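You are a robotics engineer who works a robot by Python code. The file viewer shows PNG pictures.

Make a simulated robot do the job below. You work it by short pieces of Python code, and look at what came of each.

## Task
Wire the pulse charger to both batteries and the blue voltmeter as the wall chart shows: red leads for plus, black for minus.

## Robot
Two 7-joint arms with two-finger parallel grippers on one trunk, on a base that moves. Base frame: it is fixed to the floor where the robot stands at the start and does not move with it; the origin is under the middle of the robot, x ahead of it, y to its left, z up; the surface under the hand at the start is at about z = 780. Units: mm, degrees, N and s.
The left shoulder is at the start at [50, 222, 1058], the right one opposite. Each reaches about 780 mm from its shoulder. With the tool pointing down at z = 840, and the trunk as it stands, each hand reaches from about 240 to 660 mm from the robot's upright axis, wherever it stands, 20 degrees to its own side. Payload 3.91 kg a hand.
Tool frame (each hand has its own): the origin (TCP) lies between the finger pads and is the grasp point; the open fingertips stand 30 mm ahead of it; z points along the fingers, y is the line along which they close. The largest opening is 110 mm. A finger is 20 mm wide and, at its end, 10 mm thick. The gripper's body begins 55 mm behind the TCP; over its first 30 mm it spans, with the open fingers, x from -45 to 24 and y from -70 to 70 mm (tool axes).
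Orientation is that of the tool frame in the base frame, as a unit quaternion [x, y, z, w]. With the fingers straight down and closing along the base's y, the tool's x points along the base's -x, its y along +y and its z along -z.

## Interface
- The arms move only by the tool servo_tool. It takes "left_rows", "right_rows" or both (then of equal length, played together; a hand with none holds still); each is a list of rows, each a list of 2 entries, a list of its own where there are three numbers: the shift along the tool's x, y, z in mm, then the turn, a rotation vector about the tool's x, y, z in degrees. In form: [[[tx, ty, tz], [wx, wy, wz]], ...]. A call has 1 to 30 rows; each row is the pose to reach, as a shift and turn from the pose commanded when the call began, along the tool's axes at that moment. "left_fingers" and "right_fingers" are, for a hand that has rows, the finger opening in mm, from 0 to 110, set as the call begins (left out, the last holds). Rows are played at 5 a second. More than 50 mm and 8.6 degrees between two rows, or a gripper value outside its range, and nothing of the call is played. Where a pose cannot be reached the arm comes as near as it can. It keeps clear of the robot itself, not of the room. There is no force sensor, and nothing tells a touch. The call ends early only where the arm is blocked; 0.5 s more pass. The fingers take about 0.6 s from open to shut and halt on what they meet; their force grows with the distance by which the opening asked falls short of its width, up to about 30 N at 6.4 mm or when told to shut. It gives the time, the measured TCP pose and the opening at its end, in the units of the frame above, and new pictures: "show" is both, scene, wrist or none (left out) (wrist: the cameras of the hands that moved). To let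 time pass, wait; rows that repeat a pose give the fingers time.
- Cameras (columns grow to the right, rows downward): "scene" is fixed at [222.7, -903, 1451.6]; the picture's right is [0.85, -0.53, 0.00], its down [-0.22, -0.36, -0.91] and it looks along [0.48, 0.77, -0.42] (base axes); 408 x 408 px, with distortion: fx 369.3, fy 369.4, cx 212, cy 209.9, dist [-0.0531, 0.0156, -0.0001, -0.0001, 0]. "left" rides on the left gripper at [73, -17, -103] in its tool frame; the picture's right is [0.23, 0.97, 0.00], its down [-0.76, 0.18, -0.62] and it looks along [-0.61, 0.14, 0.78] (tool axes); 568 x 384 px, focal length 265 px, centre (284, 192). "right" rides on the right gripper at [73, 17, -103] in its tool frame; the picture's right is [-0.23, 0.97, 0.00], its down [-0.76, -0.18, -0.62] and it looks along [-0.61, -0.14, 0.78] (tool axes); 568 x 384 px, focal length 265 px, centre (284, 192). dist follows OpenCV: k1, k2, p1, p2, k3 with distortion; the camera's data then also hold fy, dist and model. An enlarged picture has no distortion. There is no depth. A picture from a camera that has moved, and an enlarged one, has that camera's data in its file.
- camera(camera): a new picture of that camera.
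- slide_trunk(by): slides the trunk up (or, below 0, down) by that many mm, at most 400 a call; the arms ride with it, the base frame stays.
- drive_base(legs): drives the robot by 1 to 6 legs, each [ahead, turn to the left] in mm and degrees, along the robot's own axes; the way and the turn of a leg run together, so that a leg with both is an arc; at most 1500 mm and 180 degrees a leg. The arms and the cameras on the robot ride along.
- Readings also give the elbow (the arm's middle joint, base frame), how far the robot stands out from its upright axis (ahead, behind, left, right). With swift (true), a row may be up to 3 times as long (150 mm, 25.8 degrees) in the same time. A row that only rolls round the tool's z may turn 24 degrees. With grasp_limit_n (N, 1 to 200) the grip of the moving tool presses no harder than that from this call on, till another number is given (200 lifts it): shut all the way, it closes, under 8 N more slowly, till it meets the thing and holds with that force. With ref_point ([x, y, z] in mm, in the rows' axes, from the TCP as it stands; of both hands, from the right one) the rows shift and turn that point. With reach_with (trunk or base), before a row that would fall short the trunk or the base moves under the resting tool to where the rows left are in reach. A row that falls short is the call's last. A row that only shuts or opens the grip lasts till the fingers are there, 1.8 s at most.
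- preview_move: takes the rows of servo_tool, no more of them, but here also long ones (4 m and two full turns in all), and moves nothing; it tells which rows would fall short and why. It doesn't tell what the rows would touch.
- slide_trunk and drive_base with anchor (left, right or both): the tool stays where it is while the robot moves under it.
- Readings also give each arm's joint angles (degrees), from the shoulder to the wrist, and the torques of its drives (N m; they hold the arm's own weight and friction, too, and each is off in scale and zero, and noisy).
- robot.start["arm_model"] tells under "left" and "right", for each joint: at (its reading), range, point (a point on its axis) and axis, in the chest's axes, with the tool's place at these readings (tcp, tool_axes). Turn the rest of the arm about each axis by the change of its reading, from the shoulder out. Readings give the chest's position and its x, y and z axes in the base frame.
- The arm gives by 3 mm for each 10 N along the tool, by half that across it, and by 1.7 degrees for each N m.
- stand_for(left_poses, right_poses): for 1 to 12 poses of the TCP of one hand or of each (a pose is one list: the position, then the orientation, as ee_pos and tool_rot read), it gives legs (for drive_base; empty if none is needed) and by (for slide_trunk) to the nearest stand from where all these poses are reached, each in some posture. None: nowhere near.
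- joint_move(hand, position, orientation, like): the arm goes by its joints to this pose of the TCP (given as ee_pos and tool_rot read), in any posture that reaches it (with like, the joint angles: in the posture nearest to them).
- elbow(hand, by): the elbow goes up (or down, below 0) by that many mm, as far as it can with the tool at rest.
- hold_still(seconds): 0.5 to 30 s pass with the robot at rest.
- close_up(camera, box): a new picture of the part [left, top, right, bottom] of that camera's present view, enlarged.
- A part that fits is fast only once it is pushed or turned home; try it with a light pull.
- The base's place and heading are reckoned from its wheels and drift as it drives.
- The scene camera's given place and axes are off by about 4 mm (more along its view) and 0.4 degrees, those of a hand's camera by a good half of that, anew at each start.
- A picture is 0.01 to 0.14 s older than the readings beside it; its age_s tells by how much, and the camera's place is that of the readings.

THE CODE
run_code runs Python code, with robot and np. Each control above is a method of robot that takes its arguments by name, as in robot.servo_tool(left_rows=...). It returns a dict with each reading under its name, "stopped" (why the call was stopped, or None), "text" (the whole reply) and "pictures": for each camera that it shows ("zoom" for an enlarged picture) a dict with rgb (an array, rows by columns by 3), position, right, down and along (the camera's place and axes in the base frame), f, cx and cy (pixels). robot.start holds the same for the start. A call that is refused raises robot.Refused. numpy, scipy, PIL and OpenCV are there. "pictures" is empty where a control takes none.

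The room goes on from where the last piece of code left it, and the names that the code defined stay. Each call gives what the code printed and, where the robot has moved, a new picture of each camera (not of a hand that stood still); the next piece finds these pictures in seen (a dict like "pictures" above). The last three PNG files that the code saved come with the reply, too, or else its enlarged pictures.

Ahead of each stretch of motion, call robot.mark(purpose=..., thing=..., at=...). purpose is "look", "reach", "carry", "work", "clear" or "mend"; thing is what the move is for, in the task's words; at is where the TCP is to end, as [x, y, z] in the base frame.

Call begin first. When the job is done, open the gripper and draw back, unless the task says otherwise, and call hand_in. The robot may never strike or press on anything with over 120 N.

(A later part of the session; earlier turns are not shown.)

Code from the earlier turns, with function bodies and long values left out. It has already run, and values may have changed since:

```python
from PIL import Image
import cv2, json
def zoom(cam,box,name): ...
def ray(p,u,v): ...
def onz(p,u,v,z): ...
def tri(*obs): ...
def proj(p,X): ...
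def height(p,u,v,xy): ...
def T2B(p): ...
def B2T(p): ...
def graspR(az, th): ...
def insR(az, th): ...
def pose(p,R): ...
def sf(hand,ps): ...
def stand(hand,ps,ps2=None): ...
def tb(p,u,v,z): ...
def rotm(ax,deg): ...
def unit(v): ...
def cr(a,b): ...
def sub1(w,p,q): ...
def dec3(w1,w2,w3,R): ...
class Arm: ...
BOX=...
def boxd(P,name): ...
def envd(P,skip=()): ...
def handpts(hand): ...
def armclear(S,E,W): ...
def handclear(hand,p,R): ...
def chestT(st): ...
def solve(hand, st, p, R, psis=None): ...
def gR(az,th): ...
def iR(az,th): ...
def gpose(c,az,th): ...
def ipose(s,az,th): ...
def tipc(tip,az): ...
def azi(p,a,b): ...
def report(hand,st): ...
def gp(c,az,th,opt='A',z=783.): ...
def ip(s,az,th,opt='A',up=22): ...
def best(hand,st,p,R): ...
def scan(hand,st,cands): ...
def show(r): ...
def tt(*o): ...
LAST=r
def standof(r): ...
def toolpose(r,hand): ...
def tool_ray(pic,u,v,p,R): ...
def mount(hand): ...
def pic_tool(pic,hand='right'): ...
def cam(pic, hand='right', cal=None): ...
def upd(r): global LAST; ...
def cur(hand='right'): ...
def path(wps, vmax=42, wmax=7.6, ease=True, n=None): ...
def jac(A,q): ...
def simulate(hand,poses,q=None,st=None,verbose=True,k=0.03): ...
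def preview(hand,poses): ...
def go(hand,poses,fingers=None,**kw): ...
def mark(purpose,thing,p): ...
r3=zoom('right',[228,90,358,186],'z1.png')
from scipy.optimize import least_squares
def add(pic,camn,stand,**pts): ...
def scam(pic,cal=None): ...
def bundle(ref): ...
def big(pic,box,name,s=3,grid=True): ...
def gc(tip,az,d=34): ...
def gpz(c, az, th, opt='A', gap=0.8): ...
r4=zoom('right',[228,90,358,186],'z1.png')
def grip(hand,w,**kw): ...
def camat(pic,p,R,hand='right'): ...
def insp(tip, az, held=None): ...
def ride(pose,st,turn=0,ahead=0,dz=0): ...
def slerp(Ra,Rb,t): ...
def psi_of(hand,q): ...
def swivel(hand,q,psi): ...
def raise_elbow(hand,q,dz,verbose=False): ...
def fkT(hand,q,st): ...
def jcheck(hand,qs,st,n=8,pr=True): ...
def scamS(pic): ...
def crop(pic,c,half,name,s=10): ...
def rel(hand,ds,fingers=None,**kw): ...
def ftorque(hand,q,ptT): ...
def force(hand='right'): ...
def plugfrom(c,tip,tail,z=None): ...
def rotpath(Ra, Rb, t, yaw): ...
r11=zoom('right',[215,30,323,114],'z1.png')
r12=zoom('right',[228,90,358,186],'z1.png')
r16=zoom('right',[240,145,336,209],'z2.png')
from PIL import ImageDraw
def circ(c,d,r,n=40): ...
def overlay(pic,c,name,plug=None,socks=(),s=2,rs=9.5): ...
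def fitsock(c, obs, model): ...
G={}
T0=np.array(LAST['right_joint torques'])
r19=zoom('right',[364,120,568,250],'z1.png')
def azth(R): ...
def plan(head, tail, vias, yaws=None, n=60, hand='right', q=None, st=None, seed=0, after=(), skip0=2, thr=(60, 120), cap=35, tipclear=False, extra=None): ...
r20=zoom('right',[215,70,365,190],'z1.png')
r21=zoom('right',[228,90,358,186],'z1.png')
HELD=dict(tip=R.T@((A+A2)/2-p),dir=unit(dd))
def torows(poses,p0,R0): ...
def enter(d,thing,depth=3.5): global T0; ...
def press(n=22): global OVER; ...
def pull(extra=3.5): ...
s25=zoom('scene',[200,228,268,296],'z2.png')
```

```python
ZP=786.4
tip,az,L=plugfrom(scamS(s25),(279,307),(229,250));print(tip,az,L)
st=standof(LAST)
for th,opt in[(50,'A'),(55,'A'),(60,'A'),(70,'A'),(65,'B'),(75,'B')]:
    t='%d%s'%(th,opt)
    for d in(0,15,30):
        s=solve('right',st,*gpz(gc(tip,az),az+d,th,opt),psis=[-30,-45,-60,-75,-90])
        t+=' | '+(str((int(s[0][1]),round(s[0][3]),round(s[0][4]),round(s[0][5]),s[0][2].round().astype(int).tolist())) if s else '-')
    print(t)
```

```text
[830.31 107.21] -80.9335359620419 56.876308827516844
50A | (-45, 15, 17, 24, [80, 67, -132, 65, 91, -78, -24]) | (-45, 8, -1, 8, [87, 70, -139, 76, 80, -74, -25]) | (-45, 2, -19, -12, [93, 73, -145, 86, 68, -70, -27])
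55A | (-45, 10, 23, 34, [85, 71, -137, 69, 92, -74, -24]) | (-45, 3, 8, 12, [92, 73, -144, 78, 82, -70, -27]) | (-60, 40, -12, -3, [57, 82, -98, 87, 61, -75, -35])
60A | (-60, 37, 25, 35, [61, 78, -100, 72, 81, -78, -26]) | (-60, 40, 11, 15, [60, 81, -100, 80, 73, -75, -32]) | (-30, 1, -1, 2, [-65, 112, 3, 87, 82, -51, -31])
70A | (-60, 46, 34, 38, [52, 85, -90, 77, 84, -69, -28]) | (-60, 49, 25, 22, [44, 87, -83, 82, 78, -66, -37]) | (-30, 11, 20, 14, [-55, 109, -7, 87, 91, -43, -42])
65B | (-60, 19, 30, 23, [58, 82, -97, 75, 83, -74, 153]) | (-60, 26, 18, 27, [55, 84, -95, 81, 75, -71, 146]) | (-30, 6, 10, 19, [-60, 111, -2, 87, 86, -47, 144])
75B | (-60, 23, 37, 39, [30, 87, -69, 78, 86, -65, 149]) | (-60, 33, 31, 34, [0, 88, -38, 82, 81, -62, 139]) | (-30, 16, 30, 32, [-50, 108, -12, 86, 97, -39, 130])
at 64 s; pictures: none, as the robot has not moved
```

```python
BOX['plugD+']=([835,365,900],[857,388,985],0)
g=gpz(gc(tip,az),az,62,'A',gap=1.0);pre=(g[0]+[0,-8,62],g[1])
p0,R0_=cur()
back=p0-R0_[:,2]*36+[0,0,2]
PP=plan([(p0,R0_),(back,R0_)],[pre],[([820,150,940],[880,270,1010])],yaws=[0],after=[g],n=30,thr=(80,120))
o=simulate('right',PP+[g],verbose=2);print(preview('right',PP+[g]))
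qg=o[-1][0]
H2=dict(tip=np.array([24.,0,41]),dir=np.array([np.sin(np.radians(62)),0,np.cos(np.radians(62))]))
HELD_=HELD;HELD=H2
for azI in(5,):
    fin=insp(G['INp']+[0,0,-15],azI);pre2=insp(G['INp']+[0,0,8],azI)
    _=plan([g,(g[0]+[0,0,70],g[1])],[(pre2[0]+[0,0,35],pre2[1]),pre2],[([780,120,980],[860,250,1080]),([700,280,1090],[800,420,1150]),([520,400,1020],[660,470,1130])],after=[fin],n=60,q=qg,tipclear=True,thr=(80,150))
HELD=HELD_
```

```text
98 {'N': 13, 'yaw': 0, 'arm': 29, 'hand': 60, 'tip': 55, 'lim': 18, 'err': np.float64(0.0), 'psi': -54, 'q': [77.0, 78.0, -121.0, 73.0, -94.0, 73.0, 154.0]}
97 {'N': 13, 'yaw': 0, 'arm': 29, 'hand': 60, 'tip': 58, 'lim': 18, 'err': np.float64(0.0), 'psi': -55, 'q': [75.0, 79.0, -118.0, 73.0, -94.0, 73.0, 154.0]}
97 {'N': 13, 'yaw': 0, 'arm': 29, 'hand': 45, 'tip': 46, 'lim': 18, 'err': np.float64(0.0), 'psi': -55, 'q': [74.0, 79.0, -117.0, 73.0, -94.0, 73.0, 154.0]}
[([849.0, 353.0, 932.0], [-81.0, 140.0]), ([854.0, 325.0, 957.0], [-81.0, 140.0]), ([878.0, 261.0, 992.0], [-81.0, 102.0]), ([824.0, 138.0, 874.0], [-81.0, 62.0])]
0 [852. 334. 950.] [ 100.   89. -127.   68.  -22.   43.   96.] err 0 0 arm 99 hand 43 lim 20 [ 698.   -5. 1188.]
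2 [863. 302. 974.] [ 103.   93. -117.   70.  -51.   54.  117.] err 0 0 arm 111 hand 73 lim 30 [ 693.  -24. 1187.]
4 [873. 283. 988.] [ 104.   90. -110.   68.  -68.   67.  128.] err 0 0 arm 110 hand 91 lim 37 [ 697.  -10. 1193.]
6 [877. 258. 992.] [ 104.   88. -108.   67.  -80.   79.  134.] err 0 0 arm 108 hand 102 lim 36 [ 699.    3. 1197.]
8 [868. 221. 971.] [ 101.   88. -109.   72.  -90.   86.  139.] err 0 0 arm 108 hand 88 lim 29 [ 699.    1. 1195.]
10 [846. 176. 922.] [  94.   89. -113.   79.  -96.   87.  146.] err 0 0 arm 102 hand 60 lim 26 [ 698.   -5. 1190.]
12 [824. 138. 874.] [  86.   88. -117.   82. -100.   85.  153.] err 0 0 arm 56 hand 36 lim 19 [ 699.    1. 1185.]
13 [824. 146. 812.] [  77.   78. -121.   73.  -94.   73.  154.] err 0 0 arm 29 hand 36 lim 18 [ 702.   44. 1169.]
every row is in reach
45 {'N': 42, 'yaw': 266, 'arm': 77, 'hand': 30, 'tip': 52, 'lim': 3, 'err': np.float64(0.0), 'psi': -52, 'q': [91.0, 11.0, -137.0, 87.0, -117.0, 99.0, -25.0]}
42 {'N': 42, 'yaw': 266, 'arm': 71, 'hand': 29, 'tip': 49, 'lim': 2, 'err': np.float64(0.0), 'psi': -52, 'q': [91.0, 11.0, -137.0, 87.0, -117.0, 99.0, -25.0]}
28 {'N': 44, 'yaw': 266, 'arm': 70, 'hand': 13, 'tip': 49, 'lim': 4, 'err': np.float64(0.0), 'psi': -51, 'q': [92.0, 10.0, -137.0, 87.0, -117.0, 99.0, -24.0]}
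[([824.0, 146.0, 812.0], [-81.0, 62.0]), ([824.0, 146.0, 882.0], [-81.0, 62.0]), ([829.0, 234.0, 1030.0], [-57.0, 90.0]), ([731.0, 359.0, 1138.0], [7.0, 93.0]), ([546.0, 406.0, 1057.0], [121.0, 116.0]), ([528.0, 461.0, 951.0], [185.0, 152.0]), ([528.0, 461.0, 916.0], [185.0, 152.0])]
at 64 s; pictures: scene
```

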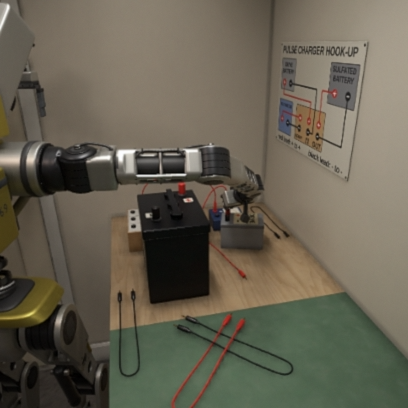

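```python
g=gpz(gc(tip,az,33),az+3,72,'B',gap=1.0);pre=(g[0]+[0,-8,62],g[1])
PP=plan([(p0,R0_),(back,R0_)],[pre],[([840,200,970],[900,290,1020]),([820,120,930],[880,220,1000])],yaws=[183.5],after=[g],n=50,thr=(80,120))
o=simulate('right',PP+[g],verbose=3);print(preview('right',PP+[g]))
qg=o[-1][0]
H2=dict(tip=np.array([-25.6,0,38]),dir=np.array([-np.sin(np.radians(72)),0,np.cos(np.radians(72))]))
HELD_=HELD;HELD=H2
fin=insp(G['INp']+[0,0,-15],0);pre2=insp(G['INp']+[0,0,8],0)
_=plan([g,(g[0]+[0,0,70],g[1])],[(pre2[0]+[0,0,35],pre2[1]),pre2],[([780,120,980],[860,250,1080]),([700,280,1090],[800,420,1150]),([520,400,1020],[660,470,1130])],yaws=[-102],after=[fin],n=30,q=qg,tipclear=True,thr=(40,100))
HELD=HELD_
```

```text
82 {'N': 27, 'yaw': 184, 'arm': 36, 'hand': 46, 'tip': 67, 'lim': 17, 'err': np.float64(0.0), 'psi': -56, 'q': [75.0, 86.0, -116.0, 78.0, -94.0, 65.0, -31.0]}
82 {'N': 27, 'yaw': 184, 'arm': 36, 'hand': 49, 'tip': 44, 'lim': 20, 'err': np.float64(0.0), 'psi': -56, 'q': [76.0, 86.0, -117.0, 78.0, -93.0, 65.0, -31.0]}
82 {'N': 27, 'yaw': 184, 'arm': 36, 'hand': 49, 'tip': 53, 'lim': 9, 'err': np.float64(0.0), 'psi': -56, 'q': [77.0, 86.0, -118.0, 78.0, -93.0, 65.0, -31.0]}
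[([849.0, 353.0, 932.0], [-81.0, 140.0]), ([854.0, 325.0, 957.0], [-81.0, 140.0]), ([845.0, 232.0, 996.0], [-41.0, 121.0]), ([832.0, 215.0, 941.0], [62.0, 106.0]), ([825.0, 134.0, 875.0], [102.0, 108.0])]
0 [853. 333. 951.] [ 101.   89. -127.   68.  -23.   43.   96.] err 0 0 arm 99 hand 44 lim 20 [ 697.   -5. 1188.]
3 [851. 268. 984.] [ 102.   94. -115.   65.  -43.   68.   94.] err 0 0 arm 113 hand 94 lim 32 [ 692.  -30. 1186.]
6 [845. 232. 996.] [ 102.   91. -109.   60.  -55.   86.   82.] err 0 0 arm 111 hand 104 lim 29 [ 695.  -15. 1191.]
9 [842. 226. 993.] [  99.   86. -108.   55.  -58.   94.   62.] err 0 0 arm 106 hand 107 lim 21 [ 700.   10. 1195.]
12 [839. 224. 984.] [  97.   83. -108.   53.  -64.   98.   42.] err 0 0 arm 101 hand 88 lim 17 [ 702.   29. 1196.]
15 [837. 222. 971.] [  95.   81. -107.   56.  -71.   98.   24.] err 0 0 arm 99 hand 72 lim 17 [ 703.   38. 1195.]
18 [834. 219. 954.] [  93.   82. -107.   63.  -79.   95.    9.] err 0 0 arm 99 hand 63 lim 20 [ 702.   35. 1193.]
21 [831. 209. 934.] [  91.   84. -107.   72.  -87.   91.   -7.] err 0 0 arm 101 hand 49 lim 24 [ 701.   22. 1191.]
24 [827. 162. 896.] [  86.   91. -109.   82.  -94.   83.  -24.] err 0 0 arm 83 hand 50 lim 32 [ 696.  -14. 1188.]
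27 [825. 142. 813.] [  75.   86. -116.   78.  -94.   65.  -31.] err 0 0 arm 36 hand 36 lim 31 [ 699.    8. 1177.]
every row is in reach
-16 {'N': 30, 'yaw': -102, 'arm': 59, 'hand': 18, 'tip': 47, 'lim': 0, 'err': np.float64(1.9), 'psi': -59, 'q': [82.0, 8.0, -131.0, 76.0, -124.0, 111.0, 153.0]}
-32 {'N': 29, 'yaw': -102, 'arm': 58, 'hand': 43, 'tip': 49, 'lim': 0, 'err': np.float64(3.1), 'psi': -59, 'q': [82.0, 8.0, -131.0, 76.0, -124.0, 112.0, 153.0]}
-33 {'N': 30, 'yaw': -102, 'arm': 58, 'hand': 27, 'tip': 47, 'lim': 0, 'err': np.float64(2.8), 'psi': -59, 'q': [82.0, 8.0, -131.0, 76.0, -124.0, 112.0, 153.0]}
[([825.0, 142.0, 813.0], [102.0, 108.0]), ([825.0, 142.0, 883.0], [102.0, 108.0]), ([784.0, 173.0, 1000.0], [84.0, 65.0]), ([730.0, 374.0, 1102.0], [67.0, 77.0]), ([535.0, 444.0, 1122.0], [28.0, 60.0]), ([524.0, 463.0, 947.0], [0.0, 18.0]), ([524.0, 463.0, 912.0], [0.0, 18.0])]
at 64 s; pictures: scene
```

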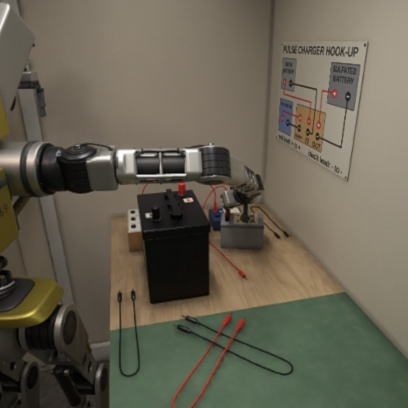

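```python
mark('clear','red lead',back)
r=grip('right',30)
mark('reach','red lead',g[0])
r=go('right',PP)
r26=zoom('right',[215,25,335,125],'z1.png');s26=zoom('scene',[200,228,268,296],'z2.png');s26b=zoom('scene',[135,160,275,270],'z3.png')
```

```text
open 30.3 [848.64 352.6  934.5 ] None
t 70.6 stop None at [826.  135.3 876.4] err [1.4 1.2 1.8] 0.7 open 30.3 q [89.2, 94.4, -116.4, 85.8, -99.1, 78.0, -33.1] elb [ 689.  -34. 1186.] chest z 1194.3
z1.png (384, 568, 3) {'position': array([853.5, -43. , 950.6]), 'right': array([ 0.94, -0.32,  0.07]), 'down': array([-0.24, -0.5 ,  0.83]), 'along': array([-0.23, -0.8 , -0.55]), 'f': 1019.1, 'cx': 318.6, 'cy': 641.3, 'age_s': 0.047}
z2.png (408, 408, 3) {'position': array([ 222.7, -903. , 1451.6]), 'right': array([ 0.85, -0.53,  0.  ]), 'down': array([-0.22, -0.36, -0.91]), 'along': array([ 0.48,  0.77, -0.42]), 'f': 2206.7, 'cx': 72.0, 'cy': -108.5, 'age_s': 0.032}
z3.png (408, 408, 3) {'position': array([ 222.7, -903. , 1451.6]), 'right': array([ 0.85, -0.53,  0.  ]), 'down': array([-0.22, -0.36, -0.91]), 'along': array([ 0.48,  0.77, -0.42]), 'f': 1072.4, 'cx': 224.3, 'cy': 189.0, 'age_s': 0.032}
at 71 s; pictures: scene, right, z1.png, z2.png, z3.png
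```

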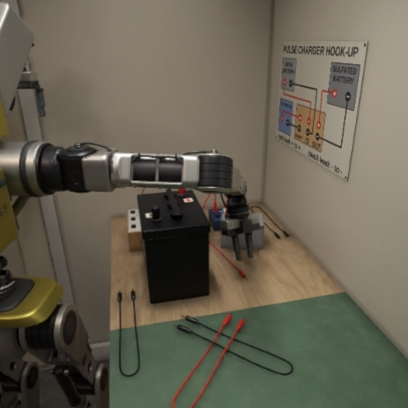

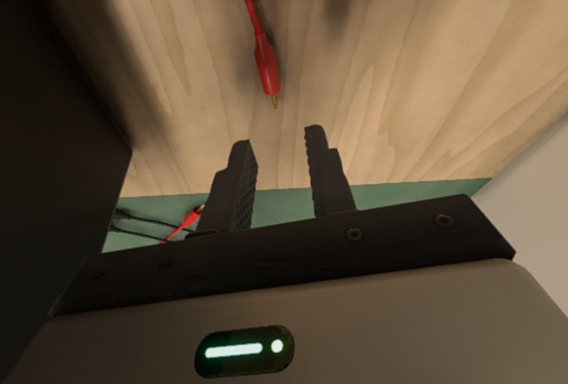

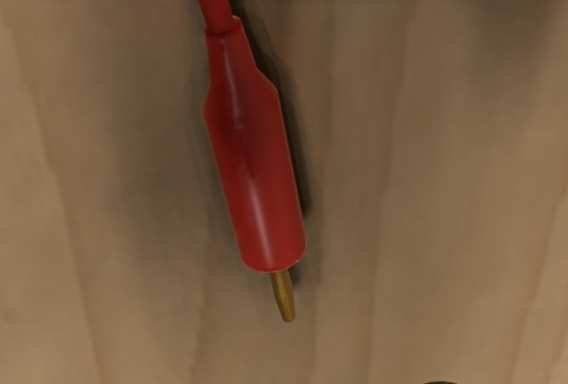

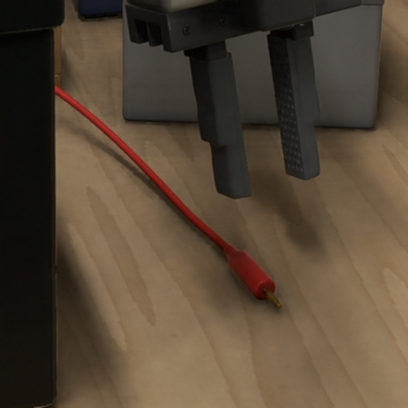

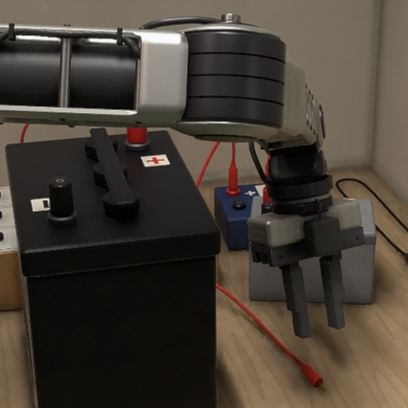

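```python
A,e1=tri((cam(r26),289,317),(scamS(s26),279,306));B,e2=tri((cam(r26),222,27),(scamS(s26),229,250))
print(A,e1,B,e2,np.linalg.norm(A-B));tip,az,L=plugfrom(cam(r26),(289,317),(222,27));print(tip,az,L)
g=gpz(gc(tip,az,33.5),az,72,'B',gap=1.0);print(g[0])
PP=path([cur(),(g[0]+[0,-1,22],g[1]),g],vmax=22)
o=simulate('right',PP,verbose=2)
mark('reach','red lead',g[0])
r=go('right',PP)
r27=zoom('right',[228,90,358,186],'z1.png');s27=zoom('scene',[200,228,268,296],'z2.png')
```

```text
[829.77 106.7  787.4 ] [0.3 0.3] [820.58 161.88 787.47] [0.24 0.24] 55.9446800290348
[829.52 106.01] -80.58733363595339 56.194924988515275
[823.65 141.45 812.62]
0 [825. 137. 864.] [  87.   93. -117.   85.  -98.   76.  -32.] err 0 0 arm 58 hand 40 lim 30 [ 691.  -25. 1185.]
2 [824. 141. 822.] [  80.   87. -119.   79.  -93.   67.  -30.] err 0 0 arm 40 hand 39 lim 28 [ 697.    3. 1179.]
3 [824. 141. 813.] [  78.   85. -119.   78.  -92.   65.  -30.] err 0 0 arm 36 hand 36 lim 28 [ 697.    9. 1176.]
t 71.7 stop None at [824.6 140.2 812.5] err [ 1.  -1.3 -0.1] 0.2 open 30.3 q [80.4, 85.1, -122.3, 76.8, -91.0, 64.3, -30.3] elb [ 698.   12. 1177.] chest z 1194.4
z1.png (384, 568, 3) {'position': array([859.3, -39.7, 887.9]), 'right': array([ 0.92, -0.38,  0.07]), 'down': array([-0.26, -0.5 ,  0.83]), 'along': array([-0.28, -0.78, -0.56]), 'f': 1061.6, 'cx': 248.0, 'cy': 408.0, 'age_s': 0.032}
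z2.png (408, 408, 3) {'position': array([ 222.7, -903. , 1451.6]), 'right': array([ 0.85, -0.53,  0.  ]), 'down': array([-0.22, -0.36, -0.91]), 'along': array([ 0.48,  0.77, -0.42]), 'f': 2206.7, 'cx': 72.0, 'cy': -108.5, 'age_s': 0.051}
at 72 s; pictures: scene, right, z1.png, z2.png
```

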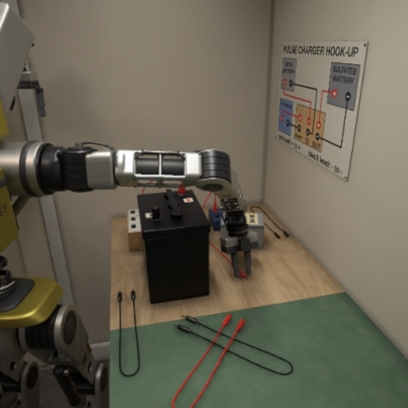

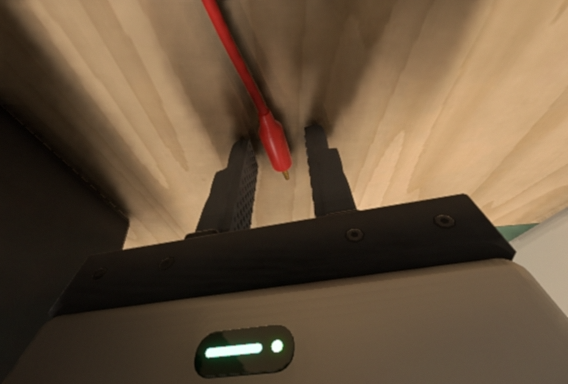

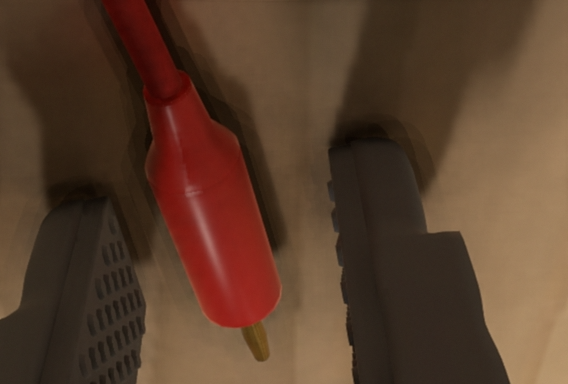

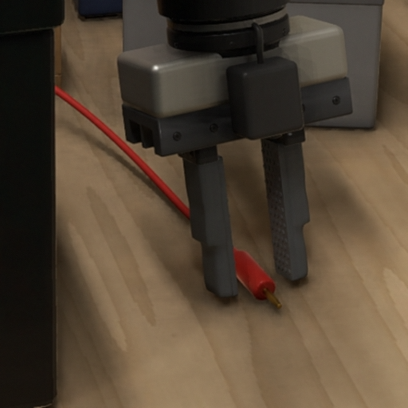

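```python
from scipy.spatial import ConvexHull
def contour_red(pic):
    im=pic['rgb'].astype(float);k=(im[...,0]-im[...,1])/(im[...,0]+im[...,1]+1);return cv2.GaussianBlur(k,(0,0),0.8)
def model_hull(c,tip,v,prm):
    r,s0,s1=prm
    P=np.vstack([circ(tip-v*s,v,rr,48) for s,rr in[(s0,r-0.9),(s0+0.9,r),(s1,r),(s1+2.0,r-1.0)]])
    d=P-c['position'];z=d@c['along'];uv=np.c_[c['cx']+c['f']*(d@c['right'])/z,c['cy']+c['f']*(d@c['down'])/z]
    return uv,ConvexHull(uv)
def edges(pic,c,tip,v,prm,black=False,W=14):
    uv,h=model_hull(c,tip,v,prm);poly=uv[h.vertices];im=pic['rgb'].astype(np.float32)
    k=contour_red(pic).astype(np.float32);pts=[]
    a=proj(c,tip-v*prm[1]);b=proj(c,tip-v*prm[2]);ax=unit(np.r_[a-b,0])[:2]
    for i in range(len(poly)):
        p,q=poly[i],poly[(i+1)%len(poly)];L=np.linalg.norm(q-p);n=np.array([(q-p)[1],-(q-p)[0]])/L
        if n@ax<-0.25: continue
        for t in np.arange(0.5,max(1,L/4))/max(1,np.ceil(L/4)):
            m=p+(q-p)*t;s=np.arange(-W,W+.1,0.5);xy=(m+np.outer(s,n)).astype(np.float32)
            if n@ax>0.93: continue
            if xy.min()<1 or xy[:,0].max()>566 or xy[:,1].max()>382: continue
            val=cv2.remap(k,xy[:,:1],xy[:,1:],cv2.INTER_LINEAR).ravel();g=-np.gradient(val);j=g.argmax()
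            if 3<j<len(s)-4 and g[j]>0.02:
                w=np.maximum(g[j-3:j+4],0);pts.append(m+n*(w@s[j-3:j+4])/w.sum())
    return np.array(pts)
def hull_res(c,tip,v,prm,pts):
    uv,h=model_hull(c,tip,v,prm);return (pts@h.equations[:,:2].T+h.equations[:,2]).max(1)
def azv(a,e=0): a=np.radians(a);e=np.radians(e);return np.array([np.cos(a)*np.cos(e),np.sin(a)*np.cos(e),np.sin(e)])
CASES={'r3':(r3,(208,118),(315,350)),'r4':(r4,(156,81),(275,365)),'r11':(r11,(369,356),(191,68)),'r12':(r12,(315,332),(137,85)),'r20':(r20,(229,146),(312,351)),'r21':(r21,(141,87),(257,375)),'r26':(r26,(289,317),(222,27)),'r27':(r27,(262,356),(168,88))}
def fitplug(pic,t,b,prm,freez=True,usetail=False):
    c=cam(pic);tip=onz(c,*t,ZP);_,az,_=plugfrom(c,t,b);x=np.r_[tip,az,prm]
    for it in range(3):
        pts=edges(pic,c,x[:3],azv(x[3]),x[4:7],W=12 if it==0 else 6)
        def f(x):
            e=list(hull_res(c,x[:3],azv(x[3]),x[4:7],pts)*0.3)+list(proj(c,x[:3])-t)
            e+=list((x[4:7]-prm)*(np.array([100,3,3]) if freez else np.array([0.01,0.01,1])))+[(x[2]-ZP)*(0.01 if freez else 100)]
            return np.array(e)
        so=least_squares(f,x,loss='soft_l1',diff_step=None,x_scale=1,method='trf');x=so.x
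    return x,len(pts),np.std(so.fun[:len(pts)])/0.3
for n,(pic,t,b) in CASES.items():
    x,m,sd=fitplug(pic,t,b,np.array([6.1,16,44.5]),False);print(n,x.round(2),m,round(sd,2))
```

```text
r3 [802.89 182.93 786.4  144.31   6.22  15.78  44.55] 76 0.38
r4 [802.12 182.89 786.4  144.5    6.18  15.61  44.56] 110 0.34
r11 [ 804.11  201.77  786.4  -160.75    6.3    15.42   44.4 ] 102 0.3
r12 [ 803.22  202.2   786.4  -161.04    6.42   16.14   44.27] 92 0.89
r20 [827.61  90.74 786.4  130.07   6.14  15.3   44.46] 68 0.28
r21 [826.47  90.1  786.4  129.91   6.19  15.55  44.5 ] 107 0.65
r26 [829.43 105.98 786.4  -80.82   6.28  15.19  44.35] 95 1.28
r27 [828.59 104.94 786.4  -80.92   6.46  16.09  44.41] 87 0.91
at 72 s; pictures: none, as the robot has not moved
```

```python
def sock_in_tool(pic,obs,name):
    c=cam(pic);t,e=fitsock(c,obs,G);p,R=pic_tool(pic);return R.T@(G[name]+t-p),e.round(1)
print('seated',sock_in_tool(r19,dict(INp=(72,89),OUTp=(422,48),OUTm=(532,231)),'METp'))
fake=dict(r16);fake.update(f=783.9,cx=-235.9,cy=183.1)
print('entered',sock_in_tool(fake,dict(INp=(71,94),OUTp=(415,61),OUTm=(513,250)),'METp'))
for n in('r12','r27','r4','r21'):
    pic,t,b=CASES[n]
    for r0 in(6.2,):
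        x,m,sd=fitplug(pic,t,b,np.array([r0,15.7,44.4]),True);p,R=pic_tool(pic);v=azv(x[3])
        print(n,x.round(2),'centre in tool',R.T@(x[:3]-v*33-p),'height below TCP',p[2]-x[2],'tcp z',p[2])
```

```text
seated (array([-10.94,  -0.49,  34.5 ]), array([-0.2, -0.8,  0.3,  0.7, -0.2,  0. ]))
entered (array([-22.23,  -0.35,  38.05]), array([-0.2, -0.3,  0.7,  0.3, -0.4,  0. ]))
r12 [ 807.73  202.26  789.89 -161.      6.2    15.64   44.39] centre in tool [ 8.21  0.47 23.51] height below TCP 24.89667041881546 tcp z 814.7870781024862
r27 [828.54 109.97 790.2  -80.88   6.2   15.6   44.37] centre in tool [ 8.23 -0.72 20.54] height below TCP 22.07033679659594 tcp z 812.2737959553023
r4 [801.86 183.01 785.84 144.5    6.2   15.67  44.4 ] centre in tool [-5.8  -0.16 26.49] height below TCP 23.053694065708896 tcp z 808.8904625772645
r21 [826.35  90.18 786.09 129.92   6.2   15.63  44.4 ] centre in tool [-7.39 -2.89 26.61] height below TCP 25.228172178497857 tcp z 811.3152423528077
at 72 s; pictures: none, as the robot has not moved
```

```python
ims=[]
for n in('r27','r21'):
    pic,t,b=CASES[n];x,m,sd=fitplug(pic,t,b,np.array([6.2,15.7,44.4]),True);c=cam(pic);v=azv(x[3])
    pts=edges(pic,c,x[:3],v,x[4:7],W=6);s=3
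    im=Image.fromarray(pic['rgb']).resize((568*s,384*s),Image.BICUBIC);d=ImageDraw.Draw(im)
    for k,r_ in[(0,1.3),(6,2),(15.7,5.3),(16.6,6.2),(44.4,6.2),(57,3.1)]: d.line([tuple((proj(c,q)+0.5)*s) for q in circ(x[:3]-v*k,v,r_)],fill='cyan')
    for q in pts: d.ellipse([*(q+0.5)*s-1.5,*(q+0.5)*s+1.5],fill='yellow')
    im.crop((330,150,1000,1152)).save('z%d.png'%(len(ims)+1));ims.append(1)
A,e1=tri((cam(r27),262,356),(scamS(s27),279,306));print(A,e1)
```

```text
[829.21 106.26 787.65] [0.7 0.7]
at 72 s; pictures: z1.png, z2.png
```

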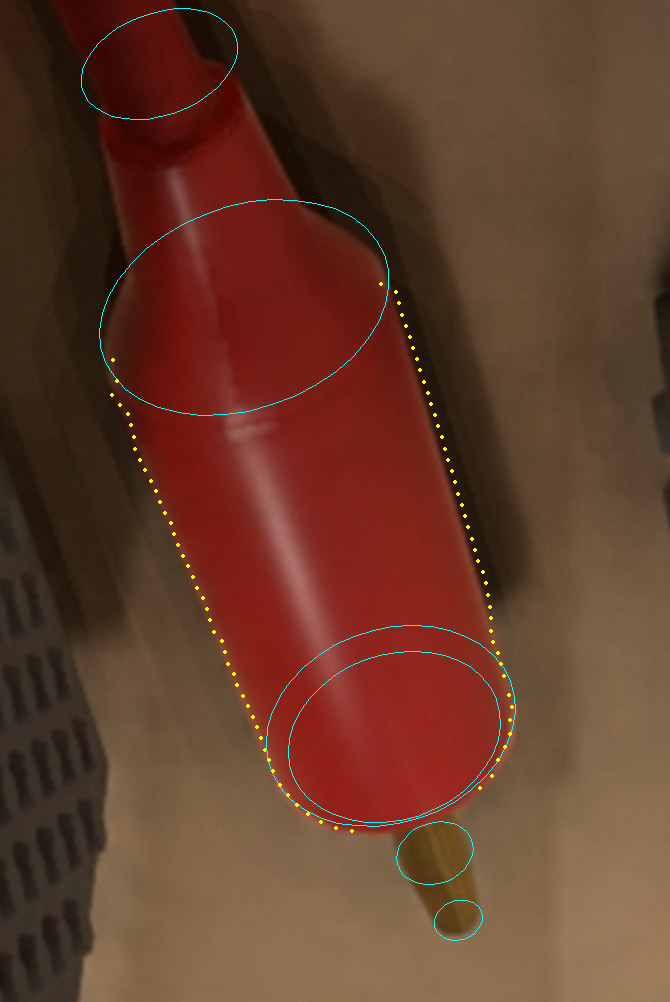

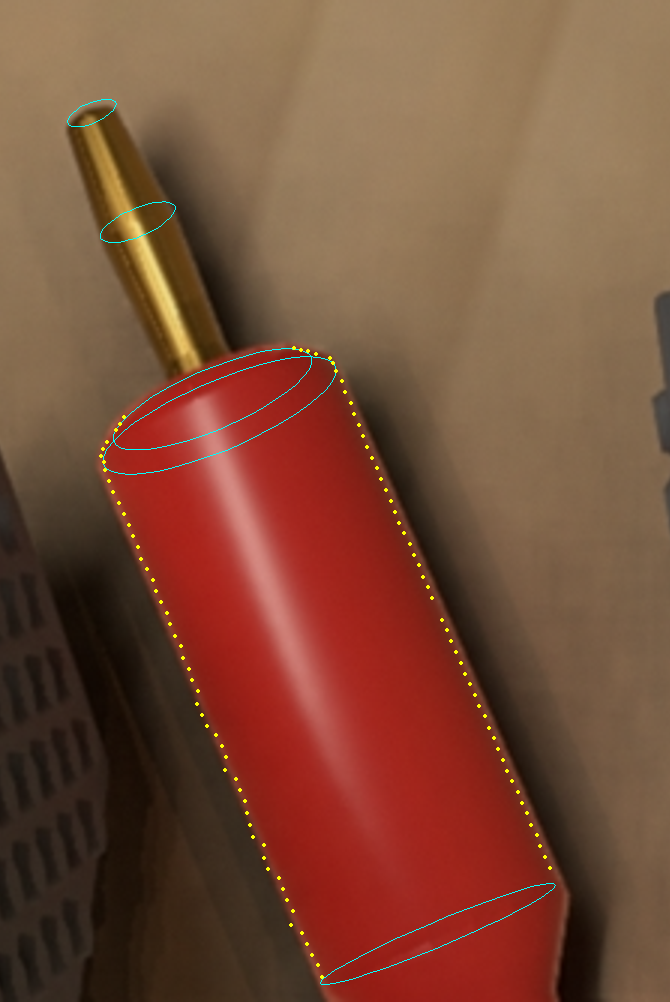

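```python
def crop2(pic,cs,half,name,s=8):
    out=Image.new('RGB',(2*half*s*len(cs),2*half*s))
    for i,c in enumerate(cs):
        crop(pic,c,half,'tmp.png',s);out.paste(Image.open('tmp.png'),(i*2*half*s,0))
    import os;os.remove('tmp.png');out.save(name)
crop2(r12,[(137,85),(310,325)],36,'z1.png');crop2(r27,[(167,86),(260,350)],36,'z2.png')
```

```text
at 72 s; pictures: z1.png, z2.png
```

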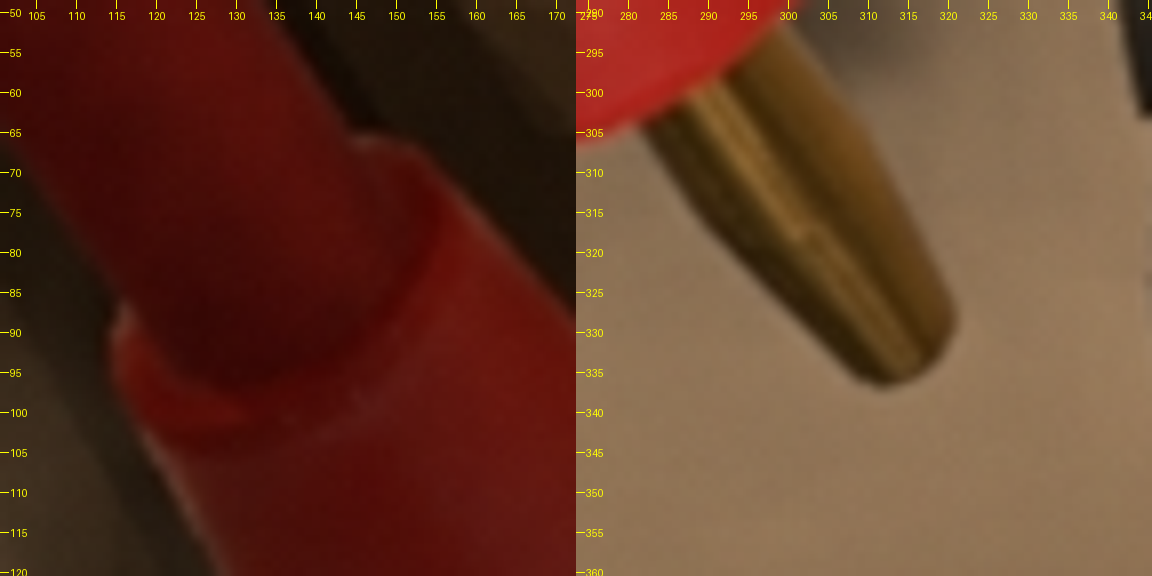

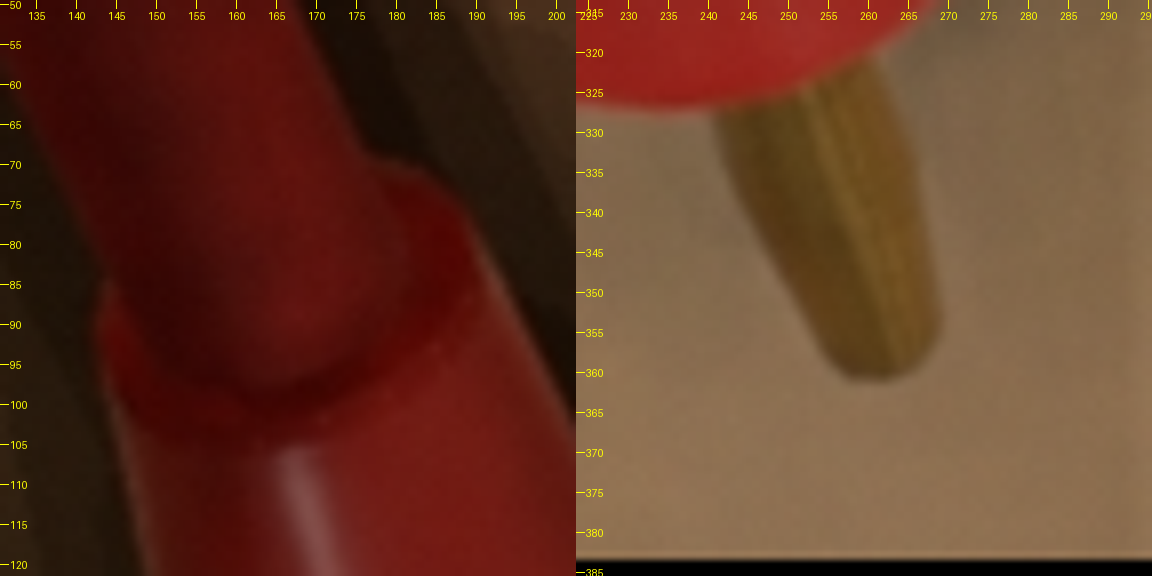

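```python
def bylen(pic,t,b,L=57.0):
    c=cam(pic);p,R=pic_tool(pic);A=onz(c,*t,ZP);B=onz(c,*b,ZP);k=L/np.linalg.norm(A-B);o=c['position']
    A=o+(A-o)*k;B=o+(B-o)*k;return A,B,p[2]-A[2],R.T@(A-p),R.T@(B-p)
print(bylen(r12,(313.5,329.5),(135.3,84.5)));print(bylen(r27,(261,354.5),(165.5,86.5)))
r=grip('right',0)
r28=zoom('right',[228,90,358,186],'z1.png')
```

```text
(array([802.56, 202.33, 785.28]), array([856.32, 221.27, 785.28]), np.float64(29.505001971025877), array([-25.88,   7.37,  39.27]), array([26.91, -5.94, 22.38]))
(array([828.44, 103.62, 785.09]), array([819.22, 159.87, 785.09]), np.float64(27.180053171641248), array([-27.56,  -1.94,  37.43]), array([26.69, -1.94, 19.97]))
open 11.4 [824.51 140.21 812.4 ] None
z1.png (384, 568, 3) {'position': array([859.1, -39.7, 887.9]), 'right': array([ 0.92, -0.38,  0.07]), 'down': array([-0.26, -0.5 ,  0.83]), 'along': array([-0.28, -0.78, -0.56]), 'f': 1061.6, 'cx': 248.0, 'cy': 408.0, 'age_s': 0.033}
at 72 s; pictures: scene, right, z1.png
```

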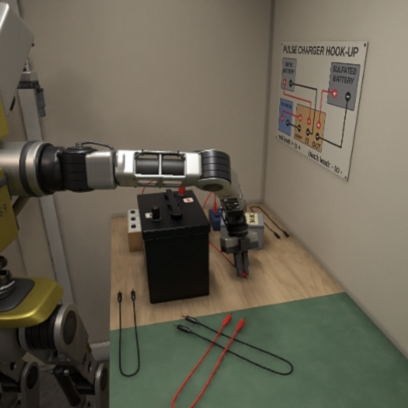

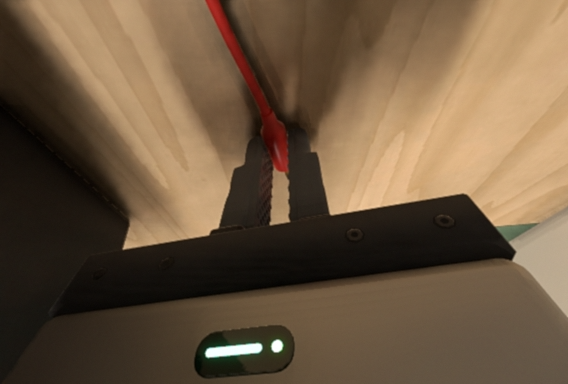

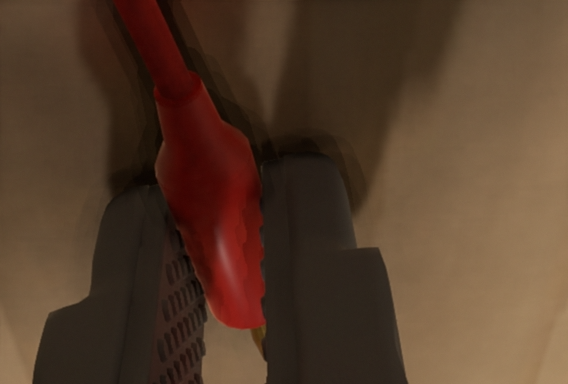

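```python
HELD=dict(tip=np.array([-27.6,-0.5,37.3]),dir=np.array([-0.952,0,0.306]))
p0,R0_=cur();azI=10
fin=insp(G['INp']+[0,0,-16],azI);pre2=insp(G['INp']+[0,0,9],azI)
BOX['plugM+']=([543,514,866],[566,536,960],0)
PP=plan([(p0,R0_),(p0+[2,-2,70],R0_)],[(pre2[0]+[6,0,35],pre2[1]),pre2],[([830,130,980],[880,250,1070]),([760,360,1060],[820,430,1120]),([580,440,1000],[680,470,1090])],yaws=[azI-99.4],after=[fin],n=70,tipclear=True,thr=(50,110))
o=simulate('right',PP+[fin],verbose=2);print(preview('right',PP+[fin]))
```

```text
16 {'N': 26, 'yaw': -89, 'arm': 40, 'hand': 38, 'tip': 47, 'lim': 0, 'err': np.float64(1.7), 'psi': -62, 'q': [82.0, 13.0, -129.0, 87.0, -135.0, 112.0, 151.0]}
-1 {'N': 30, 'yaw': -89, 'arm': 40, 'hand': 40, 'tip': 48, 'lim': 0, 'err': np.float64(2.0), 'psi': -62, 'q': [82.0, 14.0, -129.0, 87.0, -135.0, 112.0, 151.0]}
-17 {'N': 29, 'yaw': -89, 'arm': 40, 'hand': 9, 'tip': 47, 'lim': 0, 'err': np.float64(1.7), 'psi': -62, 'q': [82.0, 13.0, -129.0, 87.0, -135.0, 112.0, 151.0]}
[([825.0, 140.0, 812.0], [99.0, 108.0]), ([827.0, 138.0, 882.0], [99.0, 108.0]), ([877.0, 212.0, 1013.0], [75.0, 84.0]), ([811.0, 367.0, 1077.0], [44.0, 93.0]), ([587.0, 460.0, 1072.0], [24.0, 56.0]), ([532.0, 458.0, 949.0], [10.0, 18.0]), ([526.0, 458.0, 914.0], [10.0, 18.0])]
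0 [825. 139. 837.] [  83.   89. -119.   81.  -94.   70.  -30.] err 0 0 arm 47 hand 42 lim 28 [ 695.   -8. 1182.]
2 [830. 141. 905.] [  89.   97. -109.   86.  -97.   82.  -30.] err 0 0 arm 88 hand 50 lim 33 [ 685.  -46. 1188.]
4 [856. 167. 963.] [  93.   98. -101.   81.  -93.   86.  -28.] err 0 0 arm 118 hand 78 lim 29 [ 684.  -48. 1189.]
6 [ 876.  207. 1008.] [ 97.  94. -95.  74. -89.  87. -21.] err 0 0 arm 115 hand 105 lim 28 [ 690.  -31. 1192.]
8 [ 865.  265. 1045.] [ 99.  84. -92.  69. -91.  94.  -4.] err 0 0 arm 105 hand 109 lim 21 [ 700.   22. 1202.]
10 [ 832.  339. 1073.] [101.  70. -92.  60. -90. 101.  14.] err 0 0 arm 99 hand 113 lim 14 [ 697.   93. 1217.]
12 [ 787.  387. 1077.] [101.  66. -92.  67. -91.  98.  35.] err 0 0 arm 99 hand 107 lim 17 [ 693.  113. 1221.]
14 [ 708.  426. 1076.] [102.  65. -94.  88. -98.  93.  62.] err 0 0 arm 100 hand 84 lim 22 [ 691.  119. 1223.]
16 [ 626.  453. 1074.] [ 102.   57.  -96.  102. -108.   94.   89.] err 0 0 arm 102 hand 69 lim 21 [ 678.  158. 1230.]
18 [ 581.  460. 1070.] [ 102.   48. -100.  108. -117.  100.  109.] err 0 0 arm 105 hand 58 lim 15 [ 660.  195. 1237.]
20 [ 559.  459. 1042.] [ 100.   39. -108.  110. -126.  107.  124.] err 0 0 arm 105 hand 43 lim 8 [ 634.  234. 1231.]
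22 [543. 458. 992.] [  95.   28. -118.  105. -133.  113.  138.] err 0 0 arm 93 hand 43 lim 2 [ 595.  278. 1206.]
24 [529. 458. 932.] [  87.   17. -127.   93. -134.  115.  149.] err 1 0 arm 61 hand 41 lim 0 [ 547.  310. 1167.]
26 [526. 458. 889.] [  82.   13. -129.   87. -135.  112.  151.] err 0 0 arm 40 hand 10 lim 3 [ 531.  314. 1140.]
every row is in reach
at 72 s; pictures: scene
```

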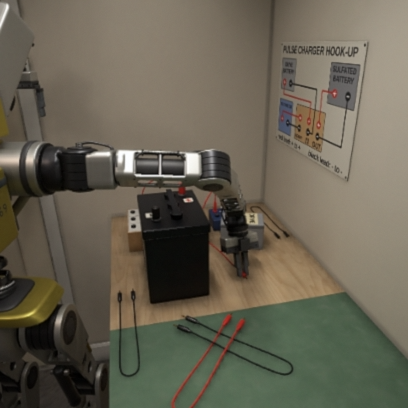

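```python
azI=12;fin=insp(G['INp']+[0,0,-16],azI);pre2=insp(G['INp']+[0,0,9],azI)
mid=(np.array([690,440,1070.]),gR(32,68))
PP=path([(p0,R0_),(p0+[2,-2,70],R0_),(np.array([872,215,1013.]),gR(75,88)),(np.array([811,375,1075.]),gR(46,88)),mid])
o=simulate('right',PP,verbose=0);print([round(min(x[i] for x in o)) for i in(3,4,5)])
mark('carry','red lead',fin[0])
r=go('right',PP)
s29=zoom('scene',[130,130,290,270],'z1.png')
```

```text
[48, 42, 18]
t 75.8 stop None at [ 692.7  442.2 1070.6] err [2.7 2.2 0.6] 0.4 open 11.4 q [104.6, 64.1, -99.8, 95.4, -104.5, 86.4, 74.1] elb [ 693.  122. 1226.] chest z 1194.5
z1.png (408, 408, 3) {'position': array([ 222.7, -903. , 1451.6]), 'right': array([ 0.85, -0.53,  0.  ]), 'down': array([-0.22, -0.36, -0.91]), 'along': array([ 0.48,  0.77, -0.42]), 'f': 937.2, 'cx': 209.0, 'cy': 229.2, 'age_s': 0.044}
at 76 s; pictures: scene, right, z1.png
```

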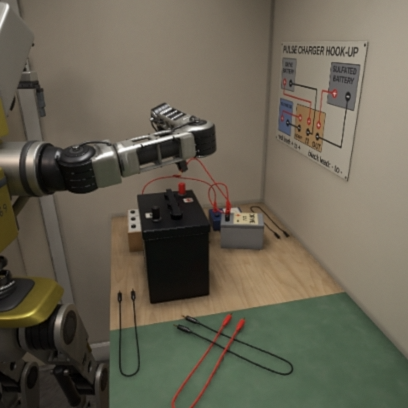

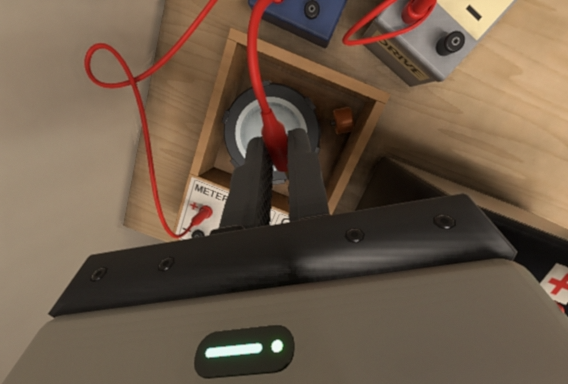

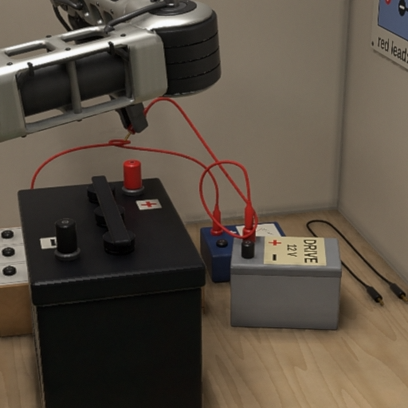

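```python
PP=path([cur(),(np.array([585,458,1025.]),gR(20,45)),(pre2[0]+[6,0,35],pre2[1]),pre2])
o=simulate('right',PP+[fin],verbose=0);print([round(min(x[i] for x in o)) for i in(3,4,5)],preview('right',PP+[fin]))
r=go('right',PP)
r30=zoom('right',[360,140,568,280],'z1.png');r31=zoom('right',[240,145,336,209],'z2.png');s30=zoom('scene',[130,130,290,270],'z3.png')
```

```text
[36, 7, 0] every row is in reach
t 78.3 stop None at [524.7 452.8 913. ] err [-1.4 -4.  -1.2] 0.2 open 11.4 q [84.6, 16.2, -127.9, 93.0, -136.3, 114.4, 150.2] elb [ 542.  314. 1155.] chest z 1193.3
z1.png (384, 568, 3) {'position': array([ 566.2,  250.1, 1014.6]), 'right': array([-0.19, -0.96, -0.21]), 'down': array([-0.8 ,  0.28, -0.54]), 'along': array([ 0.57,  0.07, -0.82]), 'f': 724.7, 'cx': -207.5, 'cy': 142.8, 'age_s': 0.027}
z2.png (384, 568, 3) {'position': array([ 566.2,  250.1, 1014.6]), 'right': array([-0.19, -0.96, -0.21]), 'down': array([-0.8 ,  0.28, -0.54]), 'along': array([ 0.57,  0.07, -0.82]), 'f': 1570.2, 'cx': 260.3, 'cy': 280.8, 'age_s': 0.027}
z3.png (408, 408, 3) {'position': array([ 222.7, -903. , 1451.6]), 'right': array([ 0.85, -0.53,  0.  ]), 'down': array([-0.22, -0.36, -0.91]), 'along': array([ 0.48,  0.77, -0.42]), 'f': 937.2, 'cx': 209.0, 'cy': 229.2, 'age_s': 0.045}
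at 78 s; pictures: scene, right, z1.png, z2.png, z3.png
```

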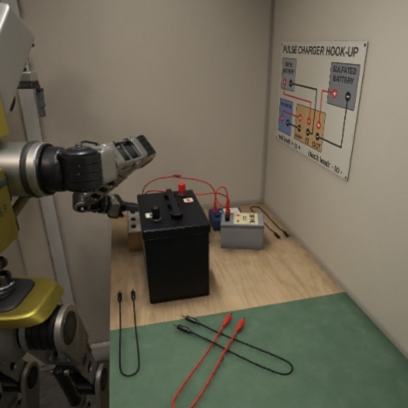

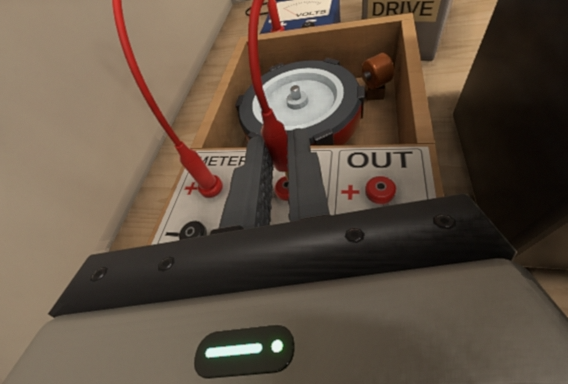

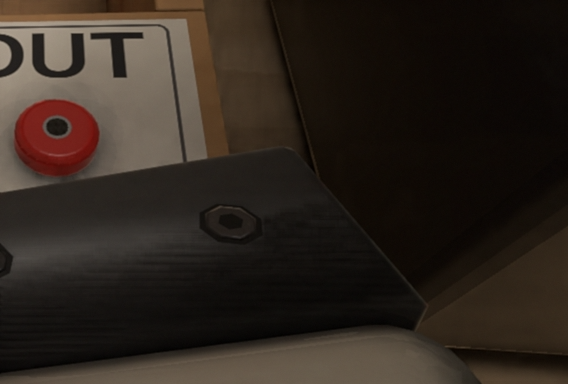

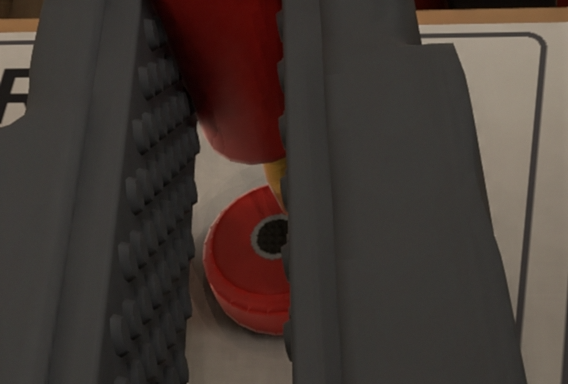

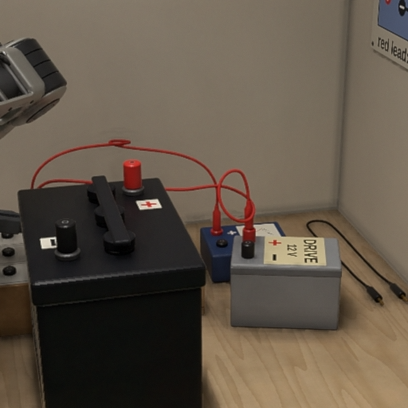

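```python
r32=zoom('right',[150,170,246,250],'z1.png')
def ringc(pic,uv,R=30):
    # centre of the dark hole inside the bright ring near uv
    im=pic['rgb'].astype(np.float32);g=cv2.GaussianBlur(im[...,2],(0,0),0.8);c=np.array(uv,float)
    for it in range(3):
        pts=[]
        for a in np.linspace(0,2*np.pi,48,endpoint=False):
            s=np.arange(2,R,0.5);xy=(c+np.outer(s,[np.cos(a),np.sin(a)])).astype(np.float32);v=cv2.remap(g,xy[:,:1],xy[:,1:],cv2.INTER_LINEAR).ravel();pts.append(xy[v.argmax()])
        pts=np.array(pts,np.float32);e=cv2.fitEllipse(pts);c=np.array(e[0])
    return c,e[1]
print(ringc(r30,(57,127),16))
```

```text
z1.png (384, 568, 3) {'position': array([ 566.2,  250.1, 1014.6]), 'right': array([-0.19, -0.96, -0.21]), 'down': array([-0.8 ,  0.28, -0.54]), 'along': array([ 0.57,  0.07, -0.82]), 'f': 1273.9, 'cx': 696.8, 'cy': 105.6, 'age_s': 0.027}
(array([ 56.73, 126.58]), (20.34910011291504, 25.19367790222168))
at 78 s; pictures: z1.png
```

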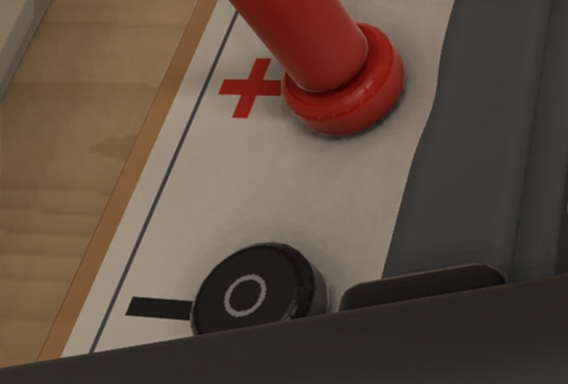

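```python
def fitmulti(obs,model):
    cs=[cam(o[0]) for o in obs]
    f=lambda t:np.concatenate([proj(c,model[o[1]]+t)-o[2] for c,o in zip(cs,obs)]+[t*0.05])
    so=least_squares(f,np.zeros(3));return so.x,so.fun[:-3].round(1)
t,e=fitmulti([(r30,'OUTp',(56.7,126.6)),(r31,'INp',(275,237)),(r32,'METm',ringc(r32,(245,296),30)[0])],G);print(t,e)
p,R=pic_tool(r31);tipW=p+R@HELD['tip'];d=G['INp']+t-tipW;print(d,R@HELD['dir'])
overlay(r31,cam(r31),'z1.png',(tipW,R@unit(HELD['dir'])),[G['INp']+t])
```

```text
[-0.63  0.83 -0.61] [-0.2  1.3  0.6  0.2 -0.6 -1. ]
[ 1.27  4.03 -9.22] [ 0. -0. -1.]
at 78 s; pictures: z1.png
```

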